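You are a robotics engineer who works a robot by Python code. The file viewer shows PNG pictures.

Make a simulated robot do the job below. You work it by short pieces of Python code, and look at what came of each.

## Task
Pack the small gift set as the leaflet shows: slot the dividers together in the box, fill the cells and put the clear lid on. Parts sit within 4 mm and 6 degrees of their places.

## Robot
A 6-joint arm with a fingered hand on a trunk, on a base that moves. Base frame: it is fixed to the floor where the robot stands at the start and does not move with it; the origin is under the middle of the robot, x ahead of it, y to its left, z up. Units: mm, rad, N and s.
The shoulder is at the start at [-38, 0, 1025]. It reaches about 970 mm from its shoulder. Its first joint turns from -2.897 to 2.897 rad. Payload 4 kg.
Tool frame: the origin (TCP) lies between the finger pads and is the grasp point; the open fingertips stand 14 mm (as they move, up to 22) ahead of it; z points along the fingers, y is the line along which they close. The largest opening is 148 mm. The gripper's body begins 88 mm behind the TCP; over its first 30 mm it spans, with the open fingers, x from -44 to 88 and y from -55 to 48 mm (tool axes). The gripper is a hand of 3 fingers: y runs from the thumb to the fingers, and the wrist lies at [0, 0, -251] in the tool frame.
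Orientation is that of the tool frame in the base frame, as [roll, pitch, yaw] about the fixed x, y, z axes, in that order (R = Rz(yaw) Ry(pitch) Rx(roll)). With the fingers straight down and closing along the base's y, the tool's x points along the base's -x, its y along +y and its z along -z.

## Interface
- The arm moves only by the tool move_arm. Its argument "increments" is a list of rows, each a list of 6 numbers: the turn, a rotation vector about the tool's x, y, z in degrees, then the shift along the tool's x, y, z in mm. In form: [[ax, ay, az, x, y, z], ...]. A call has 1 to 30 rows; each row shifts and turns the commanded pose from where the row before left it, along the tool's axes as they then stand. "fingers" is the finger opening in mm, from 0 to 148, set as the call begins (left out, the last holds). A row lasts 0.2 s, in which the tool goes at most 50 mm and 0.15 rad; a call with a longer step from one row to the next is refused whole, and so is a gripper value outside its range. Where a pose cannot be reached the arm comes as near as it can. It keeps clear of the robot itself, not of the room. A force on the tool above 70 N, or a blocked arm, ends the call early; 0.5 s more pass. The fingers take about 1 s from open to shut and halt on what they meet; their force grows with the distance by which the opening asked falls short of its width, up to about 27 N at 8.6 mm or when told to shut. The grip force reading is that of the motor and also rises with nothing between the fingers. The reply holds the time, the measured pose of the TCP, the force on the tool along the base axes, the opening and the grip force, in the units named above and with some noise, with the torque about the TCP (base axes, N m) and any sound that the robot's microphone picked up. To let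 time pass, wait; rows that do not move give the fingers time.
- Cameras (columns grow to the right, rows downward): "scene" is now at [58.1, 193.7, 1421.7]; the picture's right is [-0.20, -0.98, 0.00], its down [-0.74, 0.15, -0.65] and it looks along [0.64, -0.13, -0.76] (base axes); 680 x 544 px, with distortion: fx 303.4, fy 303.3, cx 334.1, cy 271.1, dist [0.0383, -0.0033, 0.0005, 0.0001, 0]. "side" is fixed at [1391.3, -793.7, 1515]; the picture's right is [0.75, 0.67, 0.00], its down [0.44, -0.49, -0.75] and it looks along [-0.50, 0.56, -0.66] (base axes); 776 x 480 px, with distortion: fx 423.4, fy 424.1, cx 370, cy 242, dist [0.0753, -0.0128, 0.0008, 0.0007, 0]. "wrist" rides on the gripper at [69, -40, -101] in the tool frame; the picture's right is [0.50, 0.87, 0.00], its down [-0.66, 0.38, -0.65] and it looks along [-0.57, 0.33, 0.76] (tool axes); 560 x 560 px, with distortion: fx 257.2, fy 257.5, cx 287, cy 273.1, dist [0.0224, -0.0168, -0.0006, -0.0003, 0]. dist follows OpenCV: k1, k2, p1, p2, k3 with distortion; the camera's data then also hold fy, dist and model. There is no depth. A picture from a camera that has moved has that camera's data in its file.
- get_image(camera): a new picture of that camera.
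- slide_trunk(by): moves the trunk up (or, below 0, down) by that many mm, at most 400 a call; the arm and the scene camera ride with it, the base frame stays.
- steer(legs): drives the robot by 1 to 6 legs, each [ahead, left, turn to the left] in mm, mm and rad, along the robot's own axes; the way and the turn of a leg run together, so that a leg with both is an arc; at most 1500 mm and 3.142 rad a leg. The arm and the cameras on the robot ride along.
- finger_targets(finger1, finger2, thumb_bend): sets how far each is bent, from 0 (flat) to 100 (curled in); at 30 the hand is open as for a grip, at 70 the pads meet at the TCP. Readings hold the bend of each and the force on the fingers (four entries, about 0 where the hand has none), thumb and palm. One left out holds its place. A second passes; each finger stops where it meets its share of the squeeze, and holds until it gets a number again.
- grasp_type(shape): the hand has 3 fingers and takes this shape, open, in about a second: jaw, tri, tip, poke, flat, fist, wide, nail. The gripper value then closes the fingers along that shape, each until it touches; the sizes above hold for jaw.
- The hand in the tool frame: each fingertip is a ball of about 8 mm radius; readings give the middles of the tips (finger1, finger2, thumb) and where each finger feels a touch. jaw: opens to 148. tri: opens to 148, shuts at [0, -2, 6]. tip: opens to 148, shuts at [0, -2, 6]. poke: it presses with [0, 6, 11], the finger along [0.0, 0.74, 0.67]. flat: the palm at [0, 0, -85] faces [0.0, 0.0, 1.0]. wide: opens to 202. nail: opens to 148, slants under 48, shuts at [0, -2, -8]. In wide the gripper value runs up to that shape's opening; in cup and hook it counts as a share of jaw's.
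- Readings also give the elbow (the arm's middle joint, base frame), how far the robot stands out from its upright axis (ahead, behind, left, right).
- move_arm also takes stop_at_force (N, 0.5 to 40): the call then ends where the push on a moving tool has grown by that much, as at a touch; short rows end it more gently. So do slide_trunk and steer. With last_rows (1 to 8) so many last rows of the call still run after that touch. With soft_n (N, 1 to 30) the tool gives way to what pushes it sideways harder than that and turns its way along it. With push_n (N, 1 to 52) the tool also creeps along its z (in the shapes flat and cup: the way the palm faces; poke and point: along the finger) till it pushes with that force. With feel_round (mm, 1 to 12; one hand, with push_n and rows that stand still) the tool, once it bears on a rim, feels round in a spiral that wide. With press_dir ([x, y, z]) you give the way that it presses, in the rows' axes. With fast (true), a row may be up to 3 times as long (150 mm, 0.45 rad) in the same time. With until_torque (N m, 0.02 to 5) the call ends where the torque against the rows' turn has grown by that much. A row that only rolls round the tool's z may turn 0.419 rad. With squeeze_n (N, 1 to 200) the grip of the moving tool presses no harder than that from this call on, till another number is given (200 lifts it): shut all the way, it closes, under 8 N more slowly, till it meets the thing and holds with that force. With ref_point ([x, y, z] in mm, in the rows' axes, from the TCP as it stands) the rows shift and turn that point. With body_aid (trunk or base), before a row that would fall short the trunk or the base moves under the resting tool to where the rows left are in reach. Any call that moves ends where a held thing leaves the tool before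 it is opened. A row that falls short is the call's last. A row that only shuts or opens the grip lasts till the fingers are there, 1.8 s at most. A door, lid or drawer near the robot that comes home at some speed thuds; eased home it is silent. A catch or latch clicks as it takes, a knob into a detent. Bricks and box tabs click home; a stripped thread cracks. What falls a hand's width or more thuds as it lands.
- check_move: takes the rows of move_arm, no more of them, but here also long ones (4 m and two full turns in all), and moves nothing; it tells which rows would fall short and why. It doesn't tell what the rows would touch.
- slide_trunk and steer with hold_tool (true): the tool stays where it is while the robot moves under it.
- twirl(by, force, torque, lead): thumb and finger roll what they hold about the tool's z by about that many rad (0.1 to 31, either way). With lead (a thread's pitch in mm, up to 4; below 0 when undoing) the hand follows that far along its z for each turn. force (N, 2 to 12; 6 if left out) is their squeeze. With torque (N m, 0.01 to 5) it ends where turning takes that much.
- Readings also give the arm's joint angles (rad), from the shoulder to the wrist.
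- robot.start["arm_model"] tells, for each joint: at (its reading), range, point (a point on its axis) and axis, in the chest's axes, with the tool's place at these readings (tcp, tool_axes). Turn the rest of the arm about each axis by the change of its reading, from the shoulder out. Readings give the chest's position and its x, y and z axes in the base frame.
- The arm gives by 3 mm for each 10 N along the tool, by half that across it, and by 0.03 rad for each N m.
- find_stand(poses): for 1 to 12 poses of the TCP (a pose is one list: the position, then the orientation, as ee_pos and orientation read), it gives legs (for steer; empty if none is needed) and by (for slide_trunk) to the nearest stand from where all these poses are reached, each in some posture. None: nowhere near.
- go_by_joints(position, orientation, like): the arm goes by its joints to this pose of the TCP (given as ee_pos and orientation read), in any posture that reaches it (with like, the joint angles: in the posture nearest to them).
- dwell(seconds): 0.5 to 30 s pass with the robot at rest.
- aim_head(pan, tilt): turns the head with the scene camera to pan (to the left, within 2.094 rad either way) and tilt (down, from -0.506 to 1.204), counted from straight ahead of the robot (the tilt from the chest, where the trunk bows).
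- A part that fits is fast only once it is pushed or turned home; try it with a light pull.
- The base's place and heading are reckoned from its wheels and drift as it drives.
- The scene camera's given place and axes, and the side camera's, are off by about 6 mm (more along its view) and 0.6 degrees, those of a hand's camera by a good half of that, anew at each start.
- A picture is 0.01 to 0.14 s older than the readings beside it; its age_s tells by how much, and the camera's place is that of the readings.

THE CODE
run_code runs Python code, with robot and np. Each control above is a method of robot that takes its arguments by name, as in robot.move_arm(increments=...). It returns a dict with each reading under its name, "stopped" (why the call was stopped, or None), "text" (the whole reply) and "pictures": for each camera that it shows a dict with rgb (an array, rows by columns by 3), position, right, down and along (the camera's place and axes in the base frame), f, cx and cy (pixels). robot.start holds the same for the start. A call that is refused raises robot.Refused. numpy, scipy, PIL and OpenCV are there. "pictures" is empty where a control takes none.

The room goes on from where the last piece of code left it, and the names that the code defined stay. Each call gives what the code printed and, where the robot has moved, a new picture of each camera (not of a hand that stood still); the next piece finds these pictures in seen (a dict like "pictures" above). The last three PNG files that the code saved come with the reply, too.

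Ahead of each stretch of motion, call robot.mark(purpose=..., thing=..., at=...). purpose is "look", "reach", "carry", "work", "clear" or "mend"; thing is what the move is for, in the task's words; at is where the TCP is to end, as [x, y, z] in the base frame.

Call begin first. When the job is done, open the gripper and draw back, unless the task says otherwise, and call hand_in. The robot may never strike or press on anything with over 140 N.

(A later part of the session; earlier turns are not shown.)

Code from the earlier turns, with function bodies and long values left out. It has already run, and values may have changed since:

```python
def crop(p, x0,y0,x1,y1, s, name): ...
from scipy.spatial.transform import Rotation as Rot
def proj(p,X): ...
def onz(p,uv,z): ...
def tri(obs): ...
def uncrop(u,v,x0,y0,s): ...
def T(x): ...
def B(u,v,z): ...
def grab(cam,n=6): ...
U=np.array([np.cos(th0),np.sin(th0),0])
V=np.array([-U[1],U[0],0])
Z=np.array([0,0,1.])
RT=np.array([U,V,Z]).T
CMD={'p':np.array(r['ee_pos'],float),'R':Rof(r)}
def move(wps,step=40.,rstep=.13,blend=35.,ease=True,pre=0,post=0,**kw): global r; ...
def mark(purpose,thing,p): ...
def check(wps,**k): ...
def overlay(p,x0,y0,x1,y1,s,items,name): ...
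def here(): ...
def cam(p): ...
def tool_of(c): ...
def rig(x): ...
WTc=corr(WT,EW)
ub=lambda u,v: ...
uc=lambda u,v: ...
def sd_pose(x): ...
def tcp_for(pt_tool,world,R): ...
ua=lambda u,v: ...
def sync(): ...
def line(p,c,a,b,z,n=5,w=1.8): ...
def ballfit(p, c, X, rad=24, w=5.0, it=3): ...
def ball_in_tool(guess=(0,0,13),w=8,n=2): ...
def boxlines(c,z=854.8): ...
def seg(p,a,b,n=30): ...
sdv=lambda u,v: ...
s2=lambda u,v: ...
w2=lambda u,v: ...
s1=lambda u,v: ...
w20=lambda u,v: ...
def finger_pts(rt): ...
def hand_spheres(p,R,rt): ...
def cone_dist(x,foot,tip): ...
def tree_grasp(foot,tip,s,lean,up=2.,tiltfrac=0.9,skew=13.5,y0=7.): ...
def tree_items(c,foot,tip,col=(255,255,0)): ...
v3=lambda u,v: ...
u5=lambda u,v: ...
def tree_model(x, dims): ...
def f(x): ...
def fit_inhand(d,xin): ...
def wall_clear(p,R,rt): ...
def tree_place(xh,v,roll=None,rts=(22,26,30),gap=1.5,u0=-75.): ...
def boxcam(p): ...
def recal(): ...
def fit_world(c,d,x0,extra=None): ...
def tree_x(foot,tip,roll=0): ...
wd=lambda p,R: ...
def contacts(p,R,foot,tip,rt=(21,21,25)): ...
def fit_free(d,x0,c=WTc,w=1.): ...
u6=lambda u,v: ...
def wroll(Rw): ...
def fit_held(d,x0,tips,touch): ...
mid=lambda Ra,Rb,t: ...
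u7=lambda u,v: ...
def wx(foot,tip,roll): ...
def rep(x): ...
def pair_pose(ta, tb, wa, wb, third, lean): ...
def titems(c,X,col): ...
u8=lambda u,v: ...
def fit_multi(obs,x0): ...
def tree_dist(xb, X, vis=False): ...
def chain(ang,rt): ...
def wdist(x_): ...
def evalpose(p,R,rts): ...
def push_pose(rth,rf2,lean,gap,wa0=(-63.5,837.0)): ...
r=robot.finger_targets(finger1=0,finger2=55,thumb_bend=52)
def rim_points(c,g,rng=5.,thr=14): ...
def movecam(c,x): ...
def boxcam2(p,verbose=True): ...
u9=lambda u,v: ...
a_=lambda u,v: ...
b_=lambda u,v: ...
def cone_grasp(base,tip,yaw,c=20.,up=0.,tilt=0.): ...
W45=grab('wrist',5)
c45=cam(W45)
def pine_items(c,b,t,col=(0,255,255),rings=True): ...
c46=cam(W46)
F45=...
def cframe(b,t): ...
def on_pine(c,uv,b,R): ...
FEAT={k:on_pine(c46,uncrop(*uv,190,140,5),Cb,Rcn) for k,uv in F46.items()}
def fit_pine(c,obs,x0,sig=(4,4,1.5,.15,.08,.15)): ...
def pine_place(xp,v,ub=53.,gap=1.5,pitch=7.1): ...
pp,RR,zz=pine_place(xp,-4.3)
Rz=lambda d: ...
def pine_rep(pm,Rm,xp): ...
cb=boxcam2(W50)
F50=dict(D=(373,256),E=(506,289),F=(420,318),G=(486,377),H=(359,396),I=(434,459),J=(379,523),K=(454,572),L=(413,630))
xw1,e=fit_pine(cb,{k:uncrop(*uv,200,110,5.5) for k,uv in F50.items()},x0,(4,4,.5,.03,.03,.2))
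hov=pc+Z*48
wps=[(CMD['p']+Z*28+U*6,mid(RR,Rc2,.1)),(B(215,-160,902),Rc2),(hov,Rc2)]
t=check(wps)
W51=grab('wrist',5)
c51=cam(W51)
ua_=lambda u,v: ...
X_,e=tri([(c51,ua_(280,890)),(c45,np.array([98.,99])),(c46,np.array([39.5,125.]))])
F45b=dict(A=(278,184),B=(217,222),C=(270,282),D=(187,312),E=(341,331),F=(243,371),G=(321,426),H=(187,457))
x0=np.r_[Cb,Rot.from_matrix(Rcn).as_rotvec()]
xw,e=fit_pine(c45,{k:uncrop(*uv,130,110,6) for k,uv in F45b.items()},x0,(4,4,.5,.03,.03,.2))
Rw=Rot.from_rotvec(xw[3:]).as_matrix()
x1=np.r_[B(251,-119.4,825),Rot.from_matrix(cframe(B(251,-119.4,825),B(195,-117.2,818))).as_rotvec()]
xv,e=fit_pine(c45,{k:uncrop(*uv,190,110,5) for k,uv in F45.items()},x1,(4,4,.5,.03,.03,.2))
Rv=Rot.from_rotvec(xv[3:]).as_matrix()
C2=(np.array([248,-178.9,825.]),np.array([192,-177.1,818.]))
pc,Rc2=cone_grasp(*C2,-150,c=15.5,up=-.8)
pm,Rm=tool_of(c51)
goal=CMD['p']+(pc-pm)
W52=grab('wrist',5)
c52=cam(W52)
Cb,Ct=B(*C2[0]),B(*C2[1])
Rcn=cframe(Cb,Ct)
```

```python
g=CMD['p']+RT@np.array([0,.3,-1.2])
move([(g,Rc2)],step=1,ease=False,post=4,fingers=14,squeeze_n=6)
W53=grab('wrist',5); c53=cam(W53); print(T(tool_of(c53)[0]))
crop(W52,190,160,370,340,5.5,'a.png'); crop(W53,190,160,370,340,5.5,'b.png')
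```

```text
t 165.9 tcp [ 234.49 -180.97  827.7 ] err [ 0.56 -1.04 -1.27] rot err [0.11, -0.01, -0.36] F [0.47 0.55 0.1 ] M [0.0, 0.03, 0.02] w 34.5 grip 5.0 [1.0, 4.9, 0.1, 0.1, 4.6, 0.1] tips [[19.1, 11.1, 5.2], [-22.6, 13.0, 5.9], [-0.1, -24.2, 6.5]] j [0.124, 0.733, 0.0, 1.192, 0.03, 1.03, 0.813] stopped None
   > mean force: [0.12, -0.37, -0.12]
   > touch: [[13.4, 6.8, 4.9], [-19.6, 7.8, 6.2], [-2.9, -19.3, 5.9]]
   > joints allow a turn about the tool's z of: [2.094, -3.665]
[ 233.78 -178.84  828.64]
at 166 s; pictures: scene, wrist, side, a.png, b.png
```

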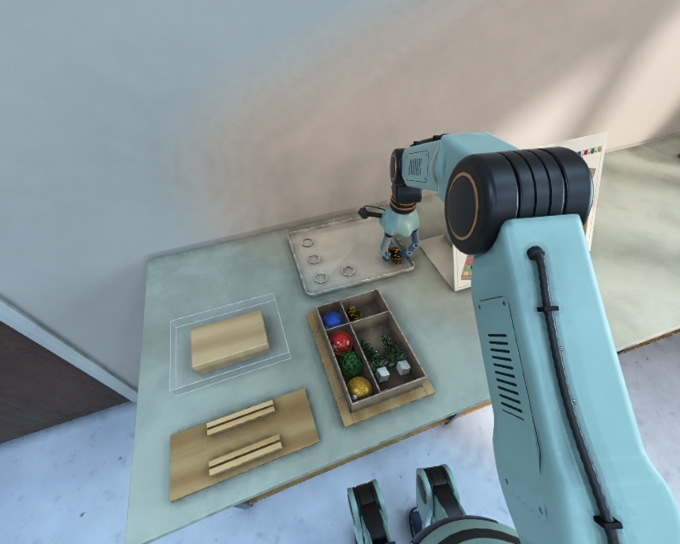

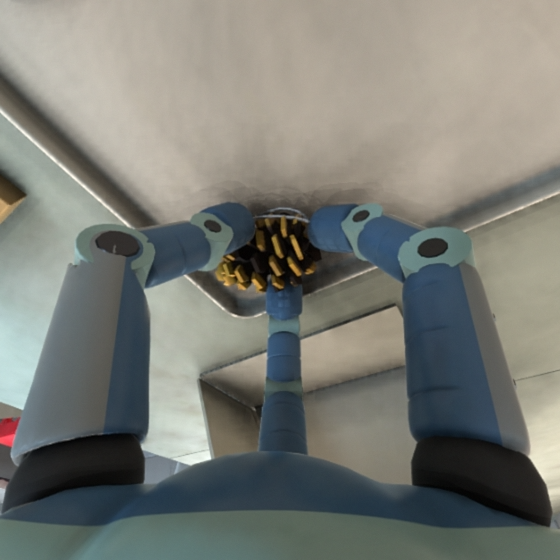

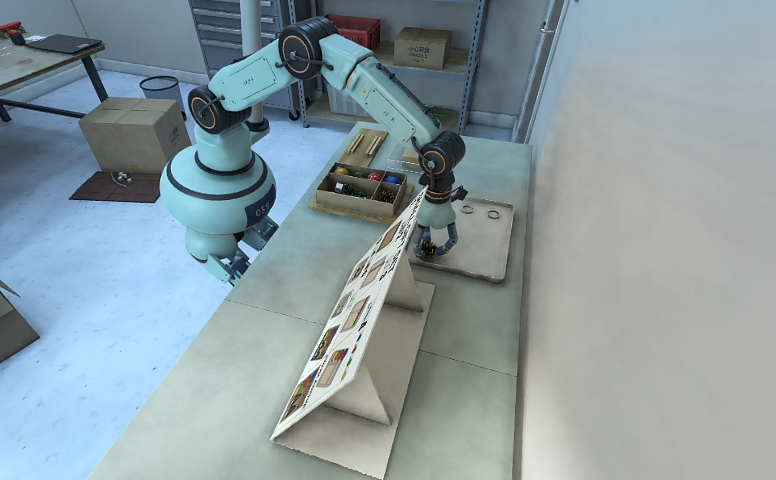

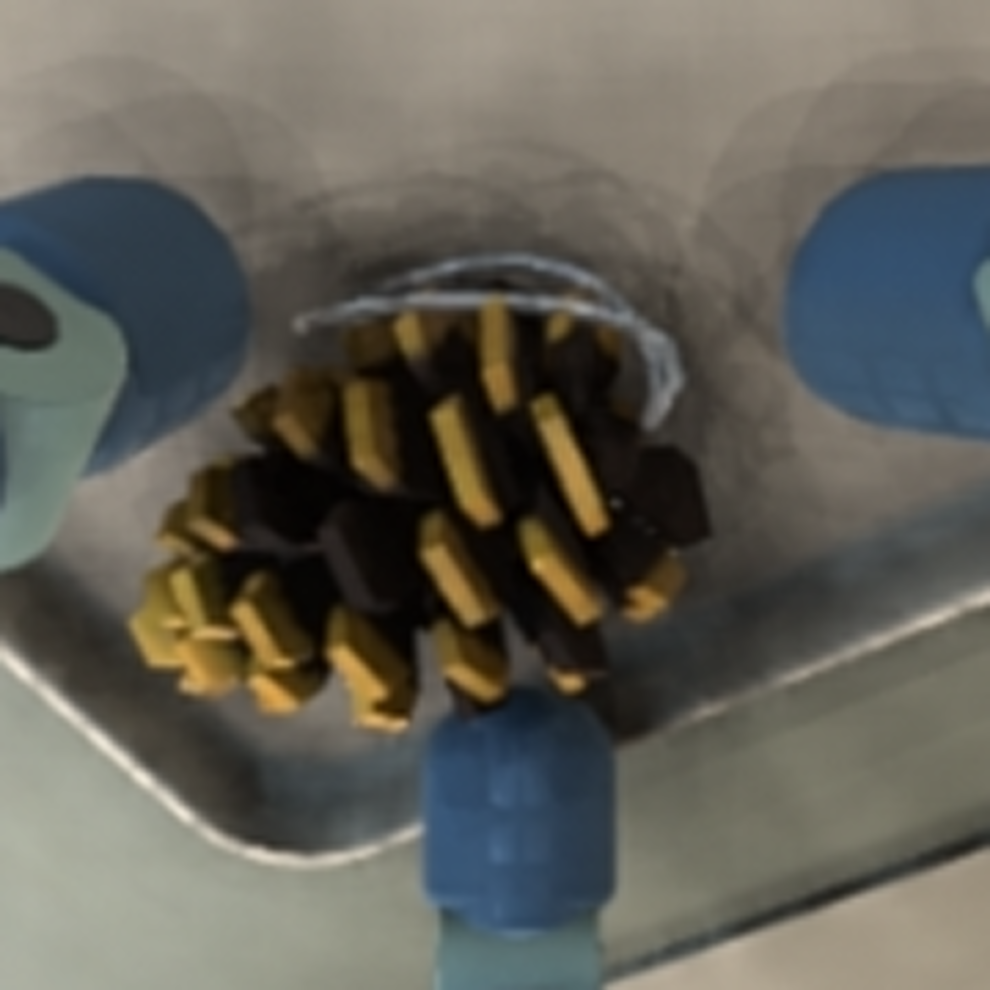

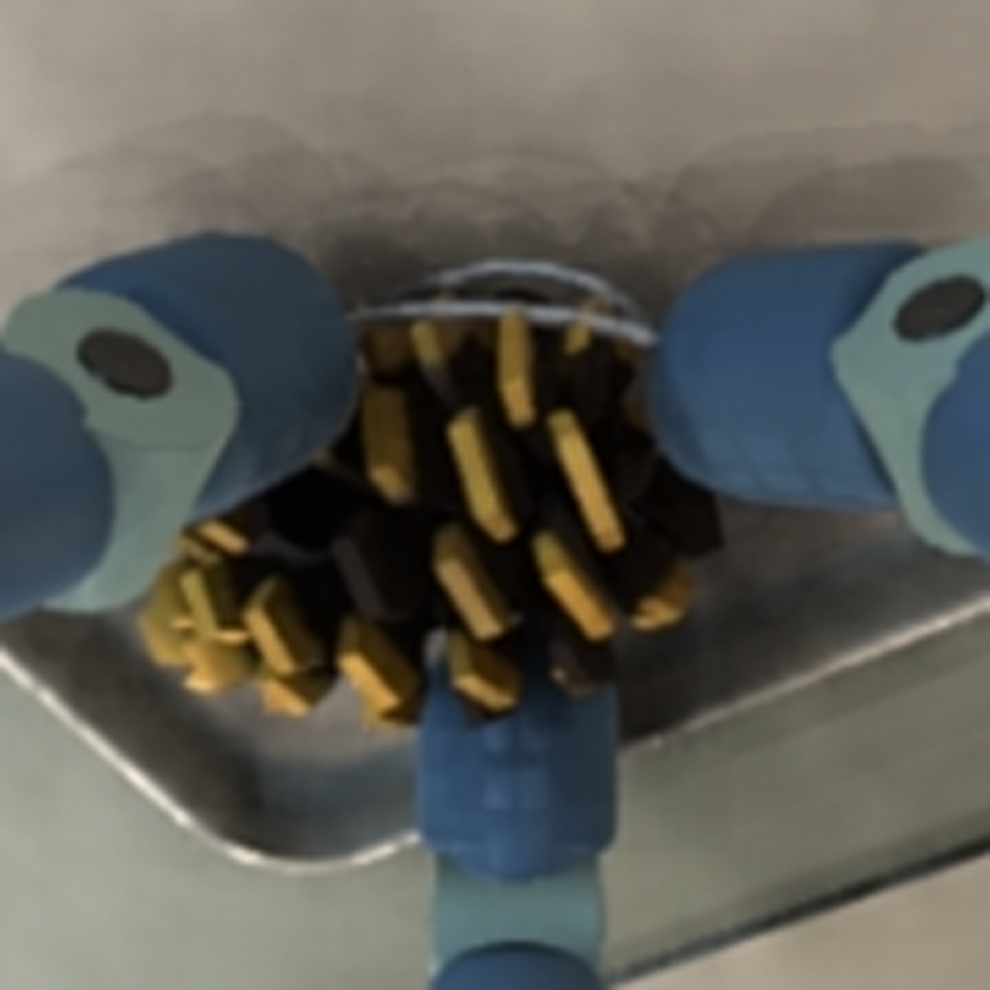

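```python
G52=dict(a=(570,465),b=(466,462),c=(497,355),d=(562,570),e=(457,572),f=(364,432),g=(355,662),h=(265,628),i=(482,685),j=(645,602),k=(283,700),l=(190,595))
G53=dict(a=(587,480),b=(481,477),c=(514,368),d=(575,587),e=(470,585),f=(383,445),g=(368,672),h=(277,636),i=(492,692),j=(655,612),k=(290,702),l=(203,600))
ub_=lambda uv:uncrop(*uv,190,160,5.5)
Cb,Ct=B(248.3,-180.2,825),B(192.4,-178.3,818); Rcn=cframe(Cb,Ct)
for k,uv in G52.items(): FEAT[k]=on_pine(c52,ub_(uv),Cb,Rcn)
pm,Rm=tool_of(c52); x52=np.r_[Rm.T@(Cb-pm),Rot.from_matrix(Rm.T@Rcn).as_rotvec()]; x52[2]-=.8
xq,e=fit_pine(WTc,{k:ub_(uv) for k,uv in G53.items()},x52,(3,3,.7,.06,.04,.1)); Rq_=Rot.from_rotvec(xq[3:]).as_matrix()
print(e,x52,xq,np.degrees(Rot.from_matrix(Rot.from_rotvec(x52[3:]).as_matrix().T@Rq_).as_rotvec()))
for tp in r['fingertips']: print(Rq_.T@(np.array(tp)-xq[:3]))
pp,RR,zz=pine_place(xq,-50.4,ub=52.8); print(T(pp),zz,RT.T@RR)
w1=CMD['p']+Z*30
wps=[(CMD['p']+Z*66-U*10+V*6,Rz(25)@Rc2),(B(160,-120,905),Rz(90)@Rc2),(pp+Z*30+U*12,mid(Rz(90)@Rc2,RR,.85)),(pp+Z*22,RR)]
print(check([(w1,Rc2)]+wps,rstep=.146,step=35))
```

```text
0.5772013023860885 [13.29  7.15  3.19  0.78 -2.92  0.05] [12.92  8.66  3.72  0.8  -2.9   0.03] [-1.12  0.58 -1.08]
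[-6.31 -1.03 -2.34]
[28.32 21.9   1.92]
[ 28.14 -21.56   0.55]
[ 68.3  -51.37 871.32] 867.5 [[-0.86 -0.51  0.01]
 [-0.51  0.86  0.02]
 [-0.01  0.01 -1.  ]]
every row is in reach
fingertips at the last pose, as now bent (base frame): [[775.0, -87.0, 887.0], [797.0, -52.0, 886.0], [814.0, -91.0, 886.0]]
at 166 s; pictures: scene, wrist, side
```

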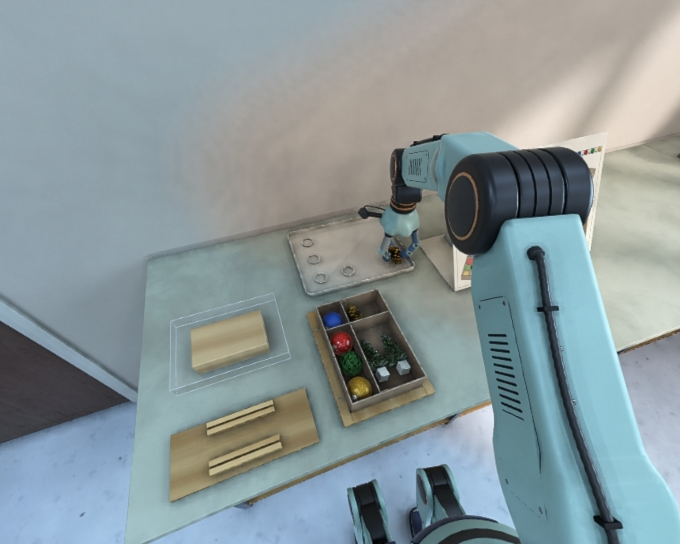

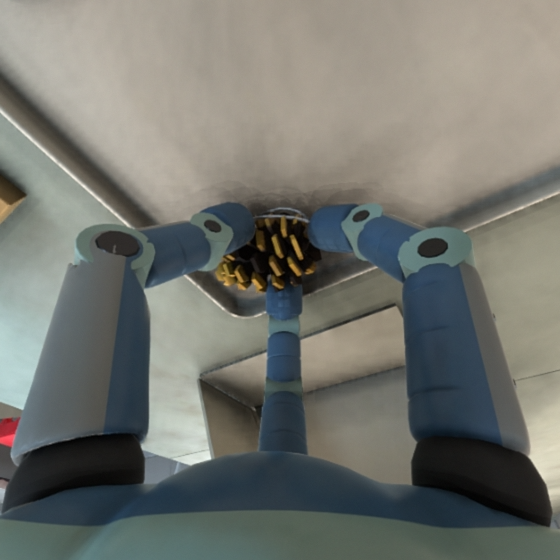

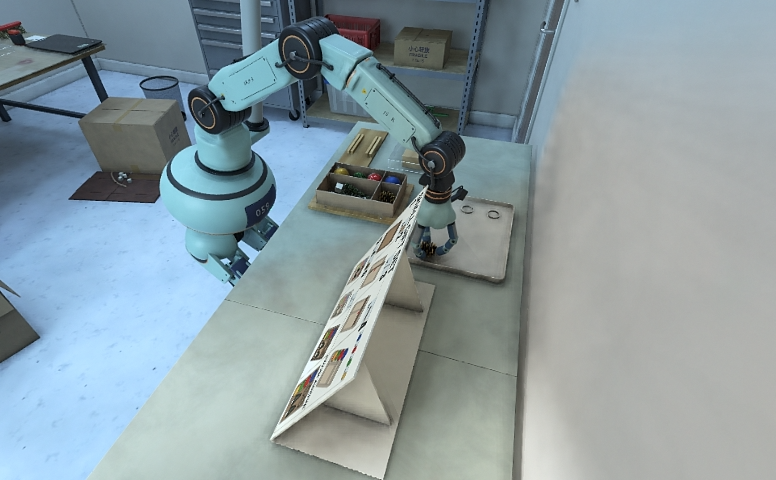

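```python
mark('carry','second pine cone',pp)
move([(w1,Rc2)],step=15,ease=False)
if r['stopped'] is None and r['width']>28:
    move(wps,rstep=.146,step=35,post=1)
W54=grab('wrist',5); cb=boxcam2(W54); pm,Rm=tool_of(cb); print(T(pm),here()); pine_rep(pm,Rm,xq)
overlay(W54,190,160,370,340,5.5,pine_items(WTc,xq[:3],xq[:3]+Rq_[:,0]*56)+[('pt',proj(WTc,[xq[:3]+Rq_@FEAT[k] for k in G52]),(255,0,0))],'a.png')
overlay(W54,0,0,560,560,2,boxlines(cb),'b.png')
```

```text
t 166.8 tcp [ 233.22 -180.38  858.5 ] err [-0.71 -0.46 -0.47] rot err [0.16, -0.11, -0.36] F [-0.52 -0.42 -0.4 ] M [0.01, 0.0, 0.02] w 34.1 grip 6.0 [1.8, 5.3, 0.0, 0.0, 5.4, 0.0] tips [[18.3, 9.7, 5.4], [-22.6, 13.0, 5.9], [0.1, -24.4, 6.5]] j [0.127, 0.696, 0.0, 1.171, 0.03, 1.086, 0.812] stopped None
   > touch: [[12.7, 7.8, 6.7], [-18.5, 8.3, 4.9], [-2.4, -19.2, 6.6]]
   > joints allow a turn about the tool's z of: [2.094, -3.665]
t 171.7 tcp [ 68.06 -51.22 892.8 ] err [-0.24  0.15 -0.52] rot err [0.36, -0.06, -0.27] F [-0.06  0.36  0.3 ] M [0.01, 0.02, -0.03] w 34.9 grip 5.9 [1.3, 6.5, 0.0, 0.1, 6.5, 0.1] tips [[18.9, 10.8, 4.7], [-21.7, 11.9, 5.3], [-0.1, -23.8, 5.6]] j [-0.059, 0.202, 0.0, 1.962, 0.017, 0.784, -2.189] stopped None
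   > touch: [[12.8, 7.4, 6.2], [-18.8, 7.6, 5.6], [-1.9, -18.9, 4.4]]
   > joints allow a turn about the tool's z of: [5.061, -0.698]
cam shift [2.19 1.73 2.1 ] rot [-0.9   0.57  0.29] {1: (10, 0.49), 2: (23, 0.13), 3: (31, 0.09), 4: (22, -0.15), 5: (30, 0.13)}
[ 67.94 -48.29 892.84] [ 68.3  -51.37 893.32]
base [ 52.4  -47.39 889.18] tip [107.89 -47.62 881.66] yaw -0.2 clear [23.8, 23.2, 23.3]
at 172 s; pictures: scene, wrist, side, a.png, b.png
```

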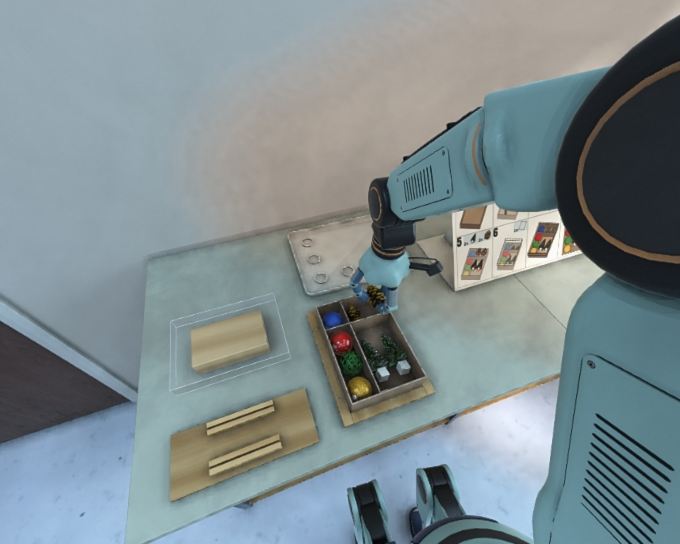

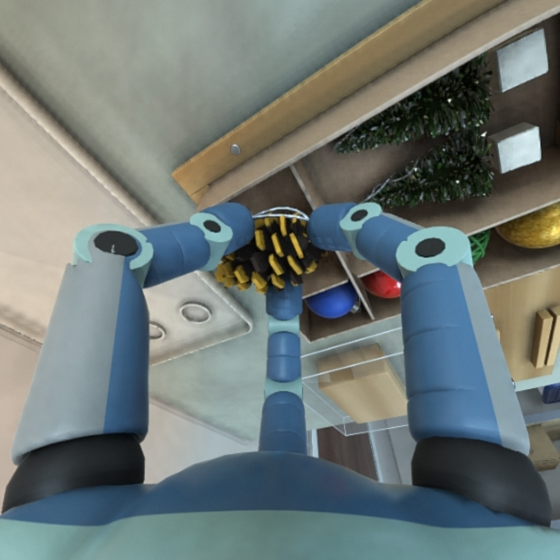

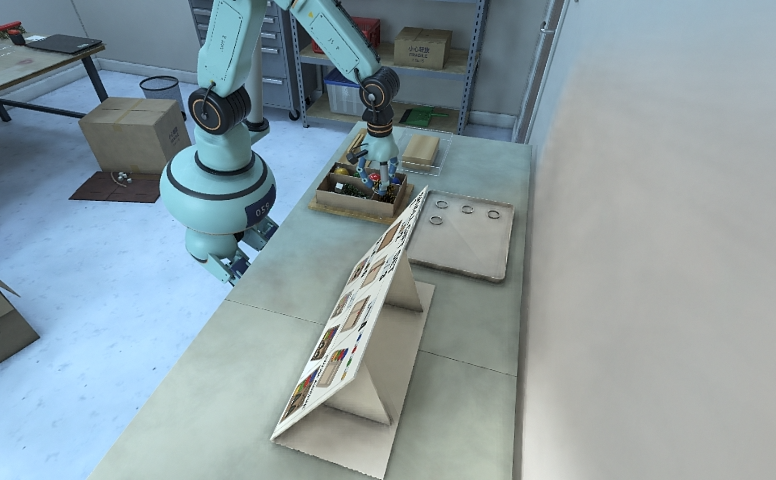

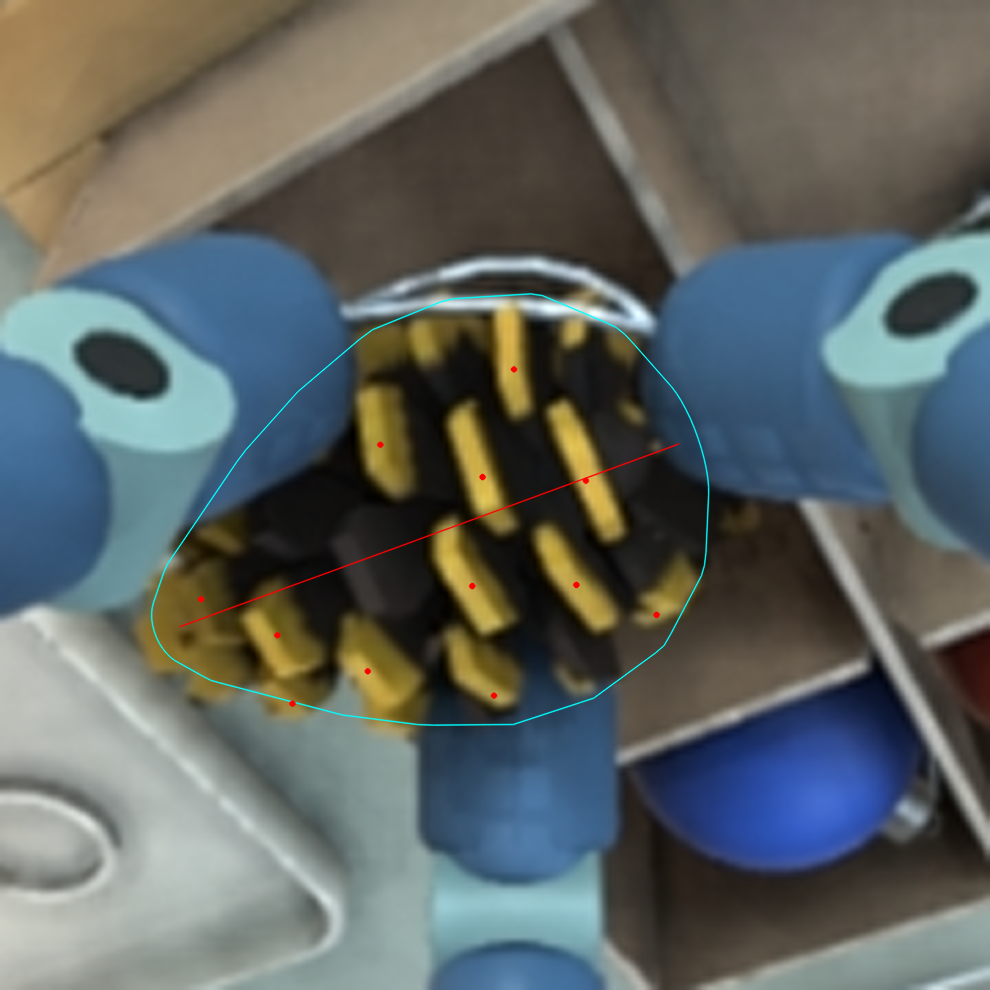

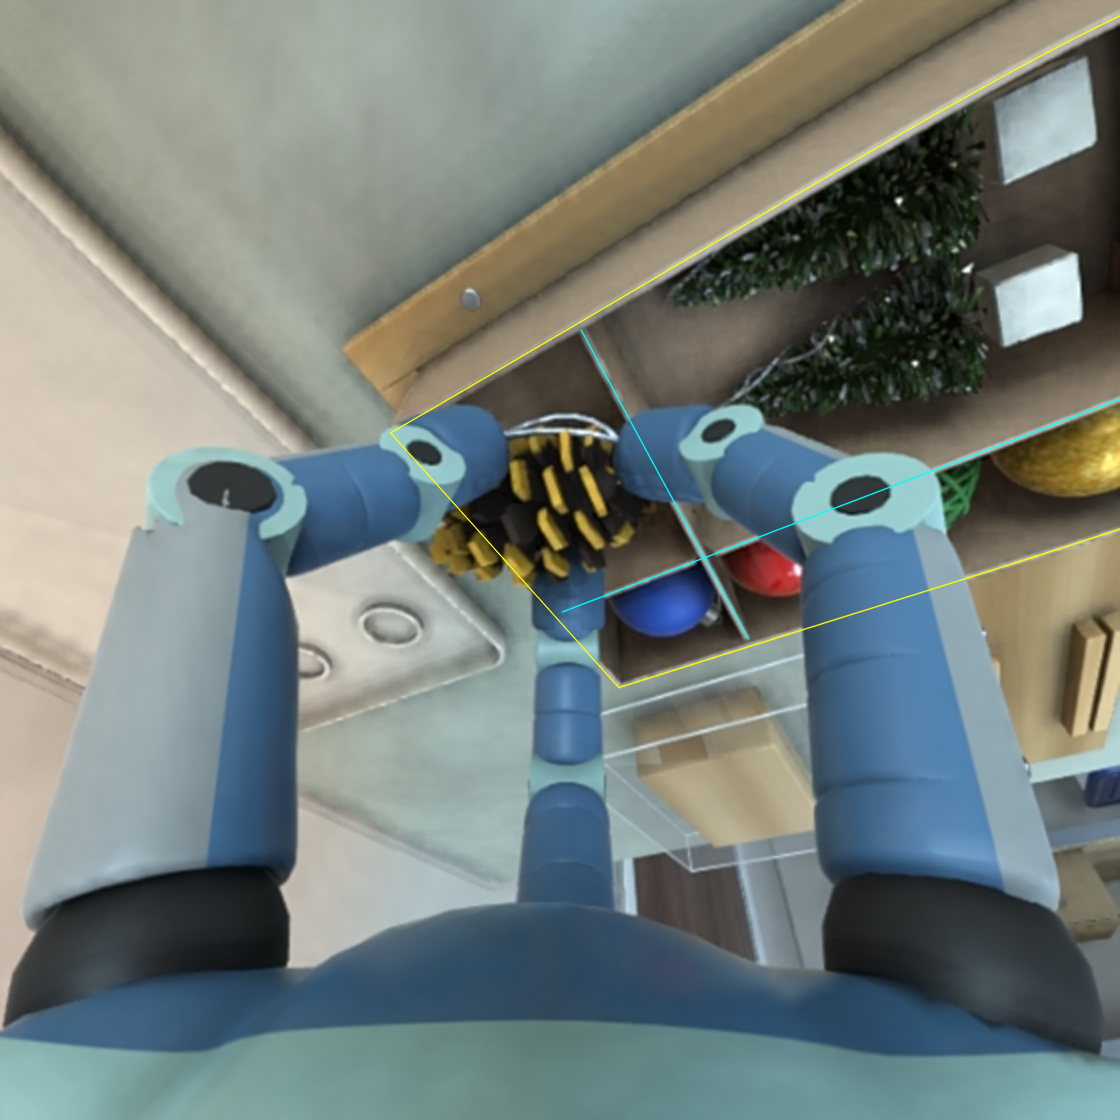

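```python
goal=CMD['p']+RT@np.array([.4,-1.7,-21.3])
move([(goal,RR)],step=7,ease=False,post=1,stop_at_force=2.5)
W55=grab('wrist',5); cb=boxcam2(W55); pm,Rm=tool_of(cb); print(T(pm)); pine_rep(pm,Rm,xq)
S7=grab('scene',8); cS7=cam(S7)
overlay(S7,335,270,415,340,12,boxlines(cS7)+pine_items(cS7,pm+Rm@xq[:3],pm+Rm@(xq[:3]+Rq_[:,0]*56)),'a.png')
overlay(W55,120,60,460,400,3,boxlines(cb),'b.png')
```

```text
t 173.4 tcp [ 68.38 -52.91 869.6 ] err [-0.32  0.16 -2.42] rot err [0.36, -0.06, -0.39] F [0.79 0.52 0.3 ] M [0.01, 0.0, 0.0] w 34.9 grip 6.1 [1.0, 6.6, 0.0, 0.0, 7.3, 0.1] tips [[18.9, 10.8, 4.7], [-21.7, 11.9, 5.3], [-0.1, -23.8, 5.6]] j [-0.052, 0.243, 0.0, 1.976, 0.019, 0.73, -2.196] stopped stopped in row 5: the force on the tool changed by as much as was asked; the commanded pose now lies on the row's line, as far along as the tool got
   > touch: [[12.9, 6.9, 5.8], [-19.1, 8.6, 4.9], [-2.2, -20.5, 6.3]]
   > joints allow a turn about the tool's z of: [5.236, -0.698]
   > stopped in row 5: the force on the tool changed by as much as was asked; the commanded pose now lies on the row's line, as far along as the tool got
cam shift [0.78 1.1  1.89] rot [-0.75  0.36  0.15] {1: (8, 0.15), 2: (21, 0.07), 3: (24, 0.09), 4: (22, -0.11), 5: (34, 0.07)}
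[ 68.23 -51.58 870.66]
base [ 52.7  -50.62 866.96] tip [108.21 -51.   859.59] yaw -0.4 clear [1.4, 1.2, 2.9]
at 173 s; pictures: scene, wrist, side, a.png, b.png
```

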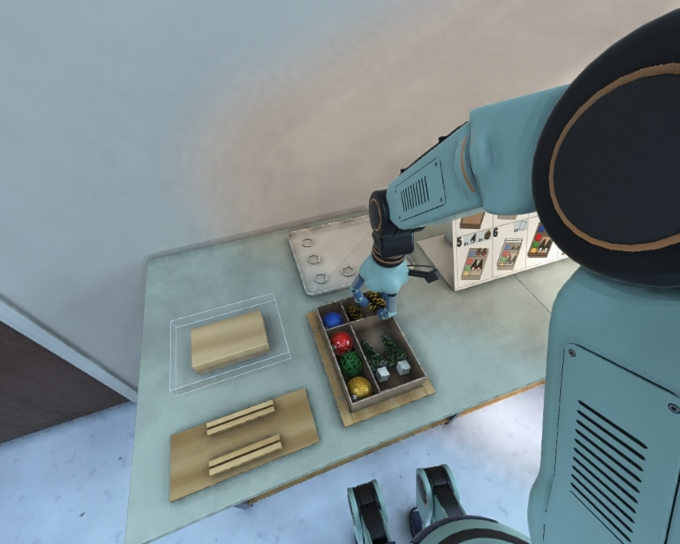

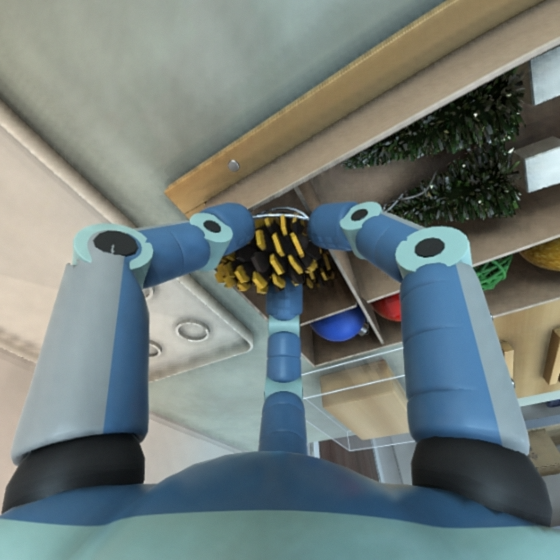

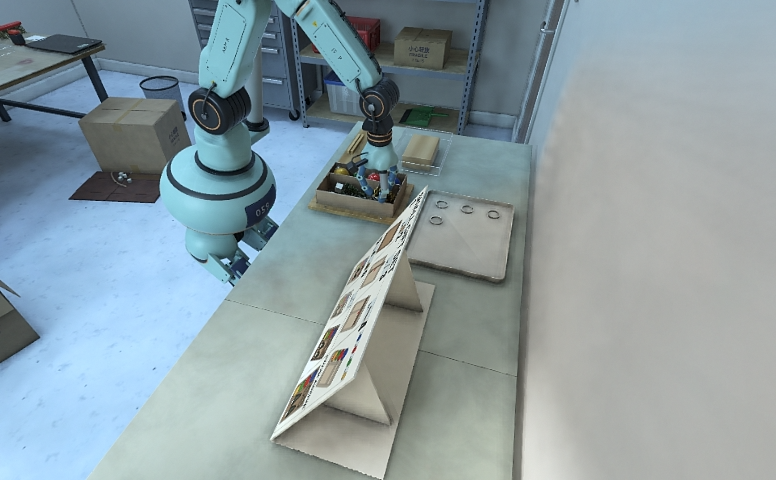

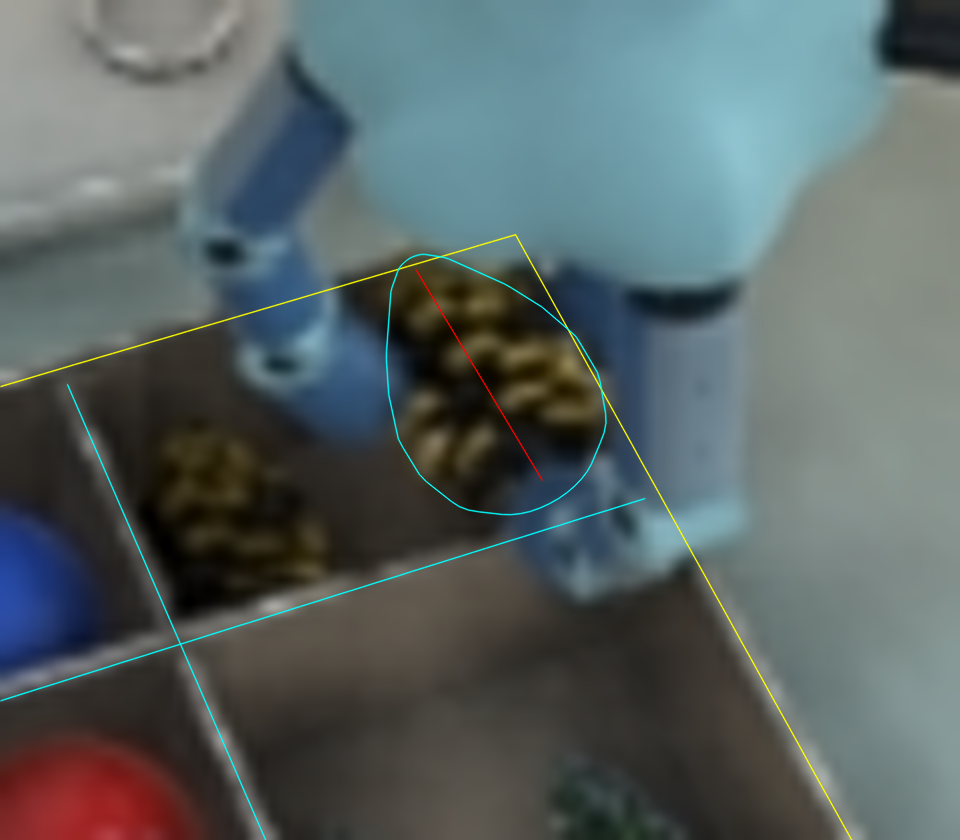

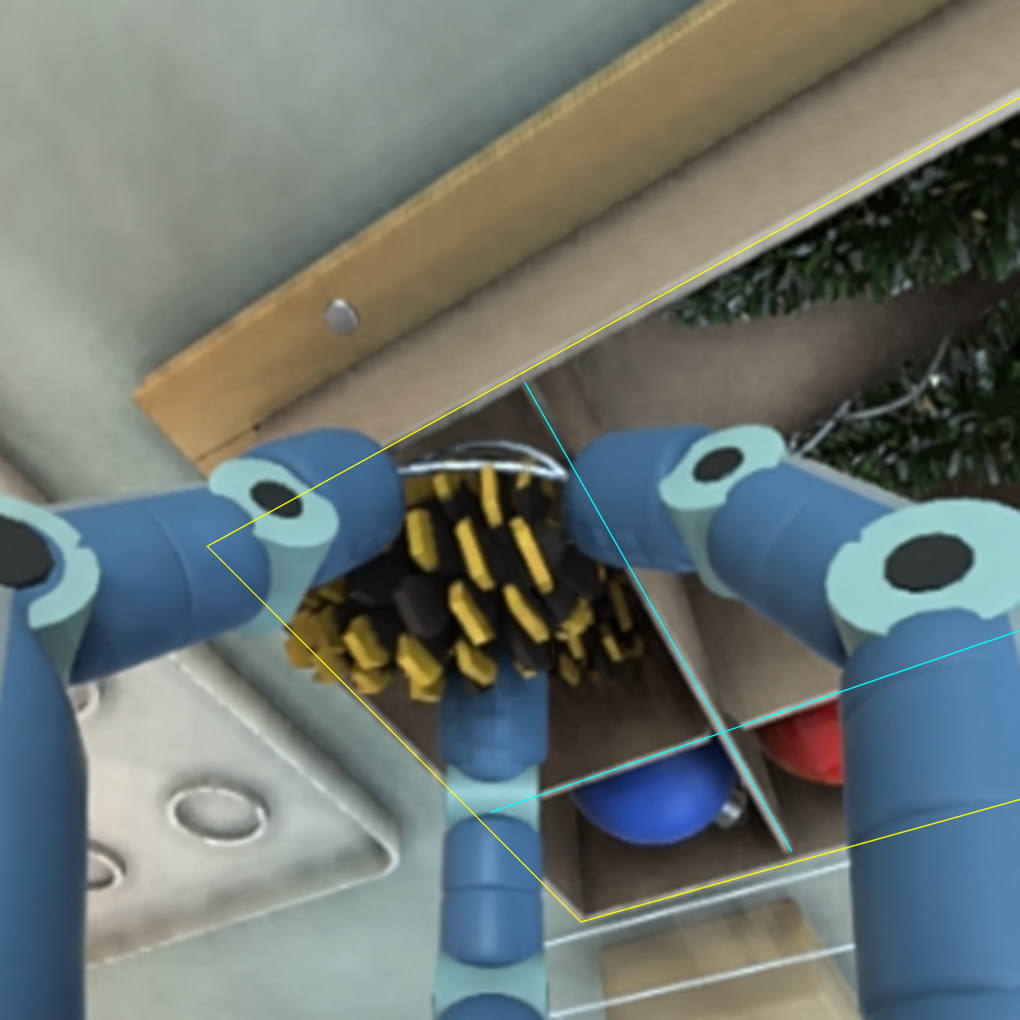

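```python
CMD['R']=RR.copy(); recal()
mark('clear','second pine cone',CMD['p']+Z)
move([(CMD['p']+Z*1.0,RR)],step=2,ease=False)
move([],pre=3,fingers=58,squeeze_n=200)
W56=grab('wrist',5); cb=boxcam2(W56)
b2,t2=B(53.7,-50.4,823.5),B(109.3,-50.6,816.5); Rtg2=cframe(b2,t2)
R1=Rot.from_rotvec(xw1[3:]).as_matrix()
overlay(W56,190,130,370,310,5.5,pine_items(cb,b2,t2)+pine_items(cb,xw1[:3],xw1[:3]+R1[:,0]*56)+boxlines(cb)+[('pt',proj(cb,[b2+Rtg2@FEAT[k] for k in G52]),(255,0,0))],'a.png')
S8=grab('scene',8); crop(S8,335,280,405,335,13,'b.png')
```

```text
recal [0.29 0.11 0.92]
t 173.9 tcp [ 69.41 -52.83 870.1 ] err [ 0.74 -0.03 -1.42] rot err [0.36, -0.06, -0.39] F [-1.38 -0.14 -1.4 ] M [0.0, -0.01, 0.02] w 34.9 grip 6.1 [1.0, 6.5, 0.0, 0.0, 6.8, 0.0] tips [[18.9, 10.8, 4.7], [-21.7, 11.9, 5.3], [-0.1, -23.8, 5.6]] j [-0.052, 0.241, 0.0, 1.976, 0.019, 0.731, -2.197] stopped None
   > touch: [[12.8, 7.2, 5.5], [-18.8, 7.7, 4.5], [-1.8, -19.5, 4.9]]
   > joints allow a turn about the tool's z of: [5.061, -0.698]
t 175.5 tcp [ 69.45 -52.74 870.1 ] err [ 0.78  0.06 -1.42] rot err [0.36, -0.06, -0.39] F [-0.2  -0.68 -0.1 ] M [-0.04, -0.01, -0.01] w 59.1 grip 0.1 [0.1, 0.1, 0.0, 0.0, 0.0, 0.0] tips [[31.5, 17.4, 5.9], [-32.5, 18.2, 6.4], [-0.2, -35.9, 6.3]] j [-0.052, 0.241, 0.0, 1.974, 0.021, 0.731, -2.197] stopped None
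   > mean force: [-0.02, -0.16, -0.02]
   > joints allow a turn about the tool's z of: [5.061, -0.698]
cam shift [1.23 0.33 2.02] rot [-0.84  0.34  0.29] {1: (8, 0.25), 2: (20, 0.05), 3: (26, -0.02), 4: (21, -0.09), 5: (40, -0.02)}
at 176 s; pictures: scene, wrist, side, a.png, b.png
```

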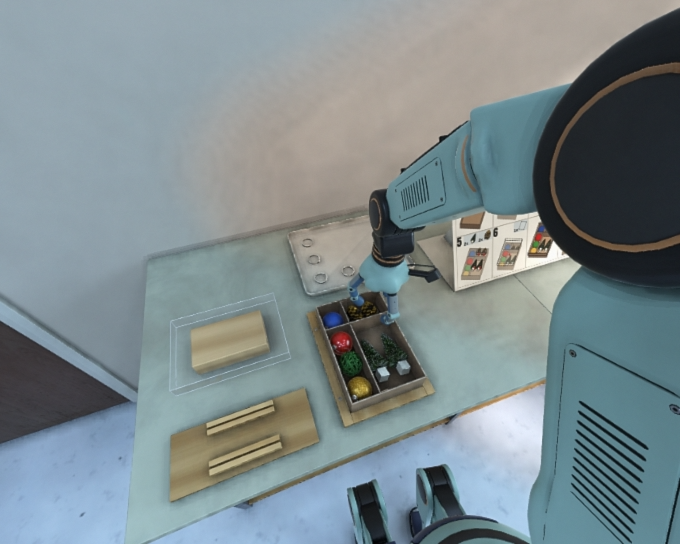

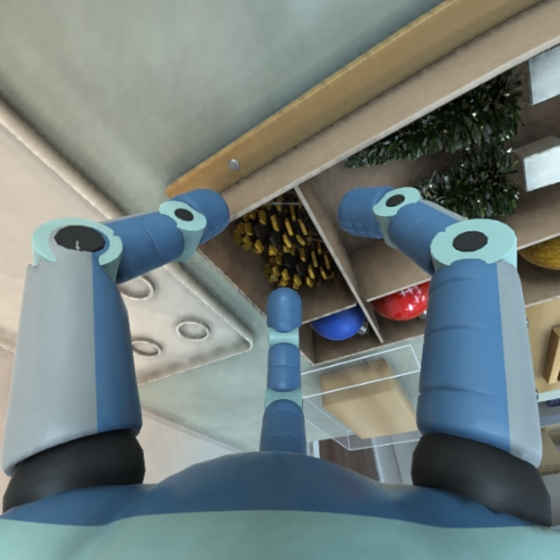

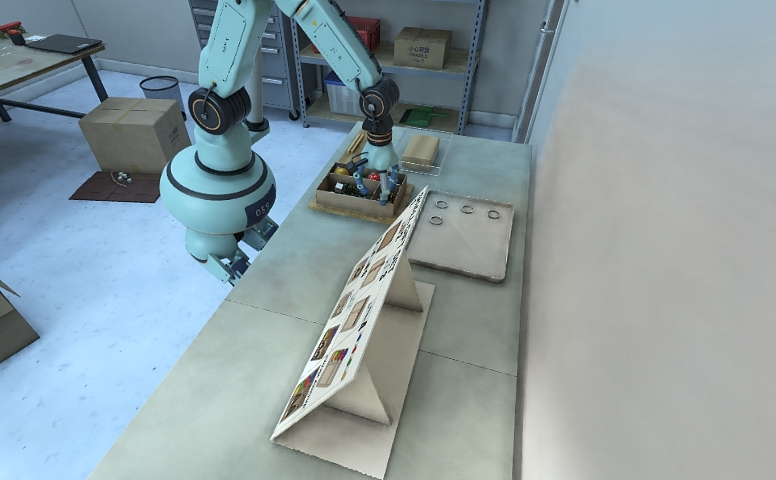

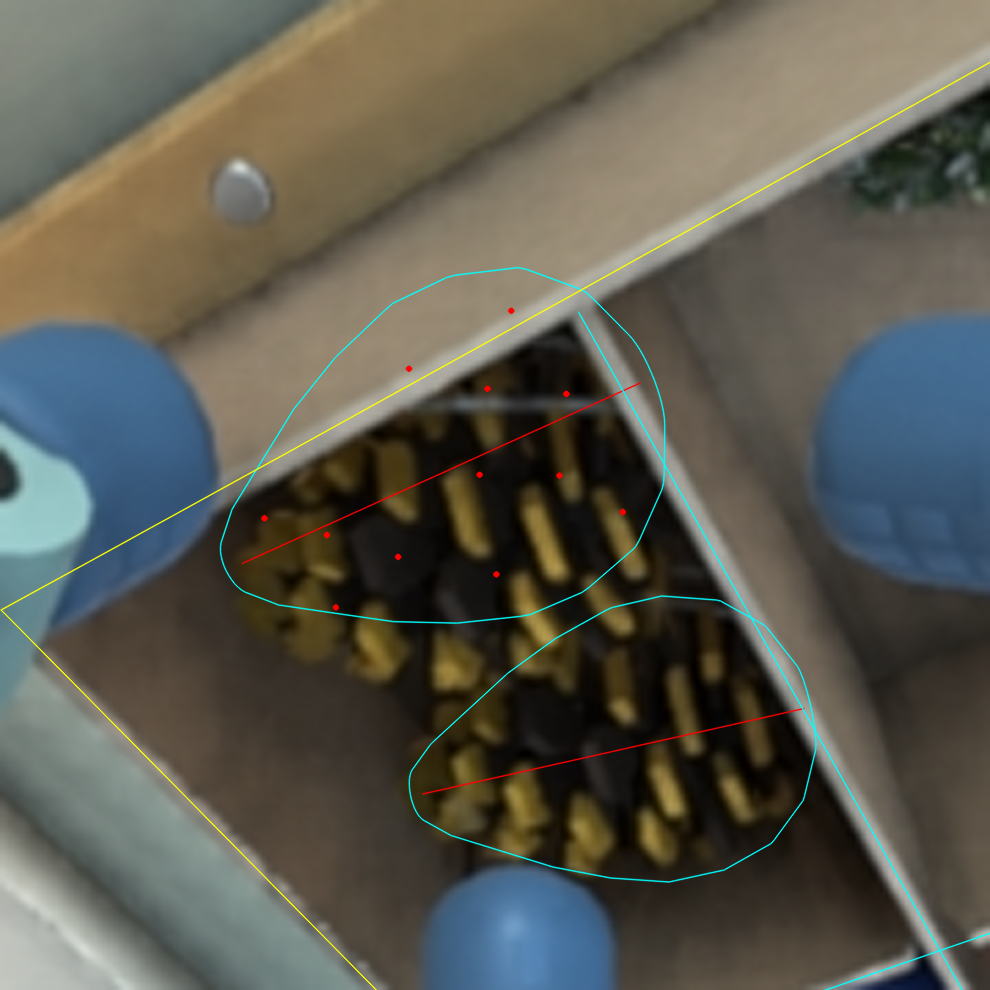

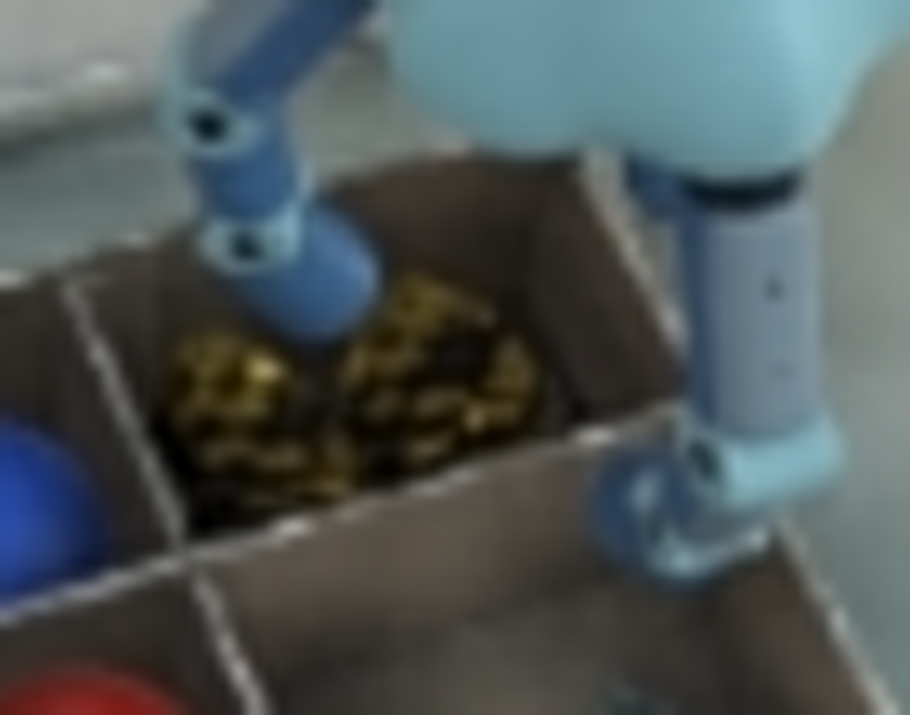

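```python
uc_=lambda uv:uncrop(*uv,190,130,5.5)
H2=dict(a=(620,532),b=(545,533),c=(568,463),d=(610,603),e=(533,610),f=(463,510),g=(455,662),h=(377,645))
H1=dict(a=(755,725),b=(685,710),c=(710,650),d=(735,790),e=(667,782),f=(620,688),g=(590,828),h=(522,797),i=(657,835))
def prep(x):
    R=Rot.from_rotvec(x[3:]).as_matrix(); b,t=T(x[:3]),T(x[:3]+R[:,0]*56); print('base',b,'mid',(b+t)/2,'tip',t,'yaw',np.degrees(np.arctan2(*(t-b)[1::-1])).round(1),'pitch',np.degrees(np.arcsin(-R[2,0])).round(1),'roll',wroll(R).round(1)); return b,t
x02=np.r_[b2+V*8,Rot.from_matrix(Rtg2).as_rotvec()]
for sig in((4,10,.7,.5,.03,.3),(4,10,3,.5,.15,.3)):
    y2,e=fit_pine(cb,{k:uc_(uv) for k,uv in H2.items()},x02,sig); print(round(e,2),end=' '); prep(y2)
    y1,e=fit_pine(cb,{k:uc_(uv) for k,uv in H1.items()},xw1,sig); print(round(e,2),end=' '); prep(y1)
y2,e=fit_pine(cb,{k:uc_(uv) for k,uv in H2.items()},x02,(4,10,.7,.5,.03,.3)); y1,e=fit_pine(cb,{k:uc_(uv) for k,uv in H1.items()},xw1,(4,10,.7,.5,.03,.3))
def pitems(c,x,keys=None,col=(0,255,255)):
    R=Rot.from_rotvec(x[3:]).as_matrix(); return pine_items(c,x[:3],x[:3]+R[:,0]*56,col)+([('pt',proj(c,[x[:3]+R@FEAT[k] for k in keys]),(255,0,0))] if keys else [])
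overlay(W56,190,130,370,310,5.5,pitems(cb,y2,H2)+pitems(cb,y1,H1)+boxlines(cb),'a.png')
cS8=cam(S8); overlay(S8,335,280,405,335,13,pitems(cS8,y2)+pitems(cS8,y1)+boxlines(cS8),'b.png')
```

```text
1.4 base [ 56.9  -35.95 822.61] mid [ 84.55 -38.58 819.08] tip [112.2  -41.2  815.56] yaw -5.4 pitch 7.2 roll -14.3
1.55 base [ 55.43  -2.88 823.02] mid [ 82.76  -7.35 818.89] tip [110.09 -11.82 814.76] yaw -9.3 pitch 8.5 roll -8.7
1.37 base [ 57.51 -34.91 820.94] mid [ 85.18 -37.61 817.59] tip [112.85 -40.31 814.25] yaw -5.6 pitch 6.9 roll -13.7
1.48 base [ 56.21  -0.63 820.76] mid [ 83.54  -5.03 816.55] tip [110.87  -9.43 812.34] yaw -9.1 pitch 8.7 roll -7.2
at 176 s; pictures: a.png, b.png
```

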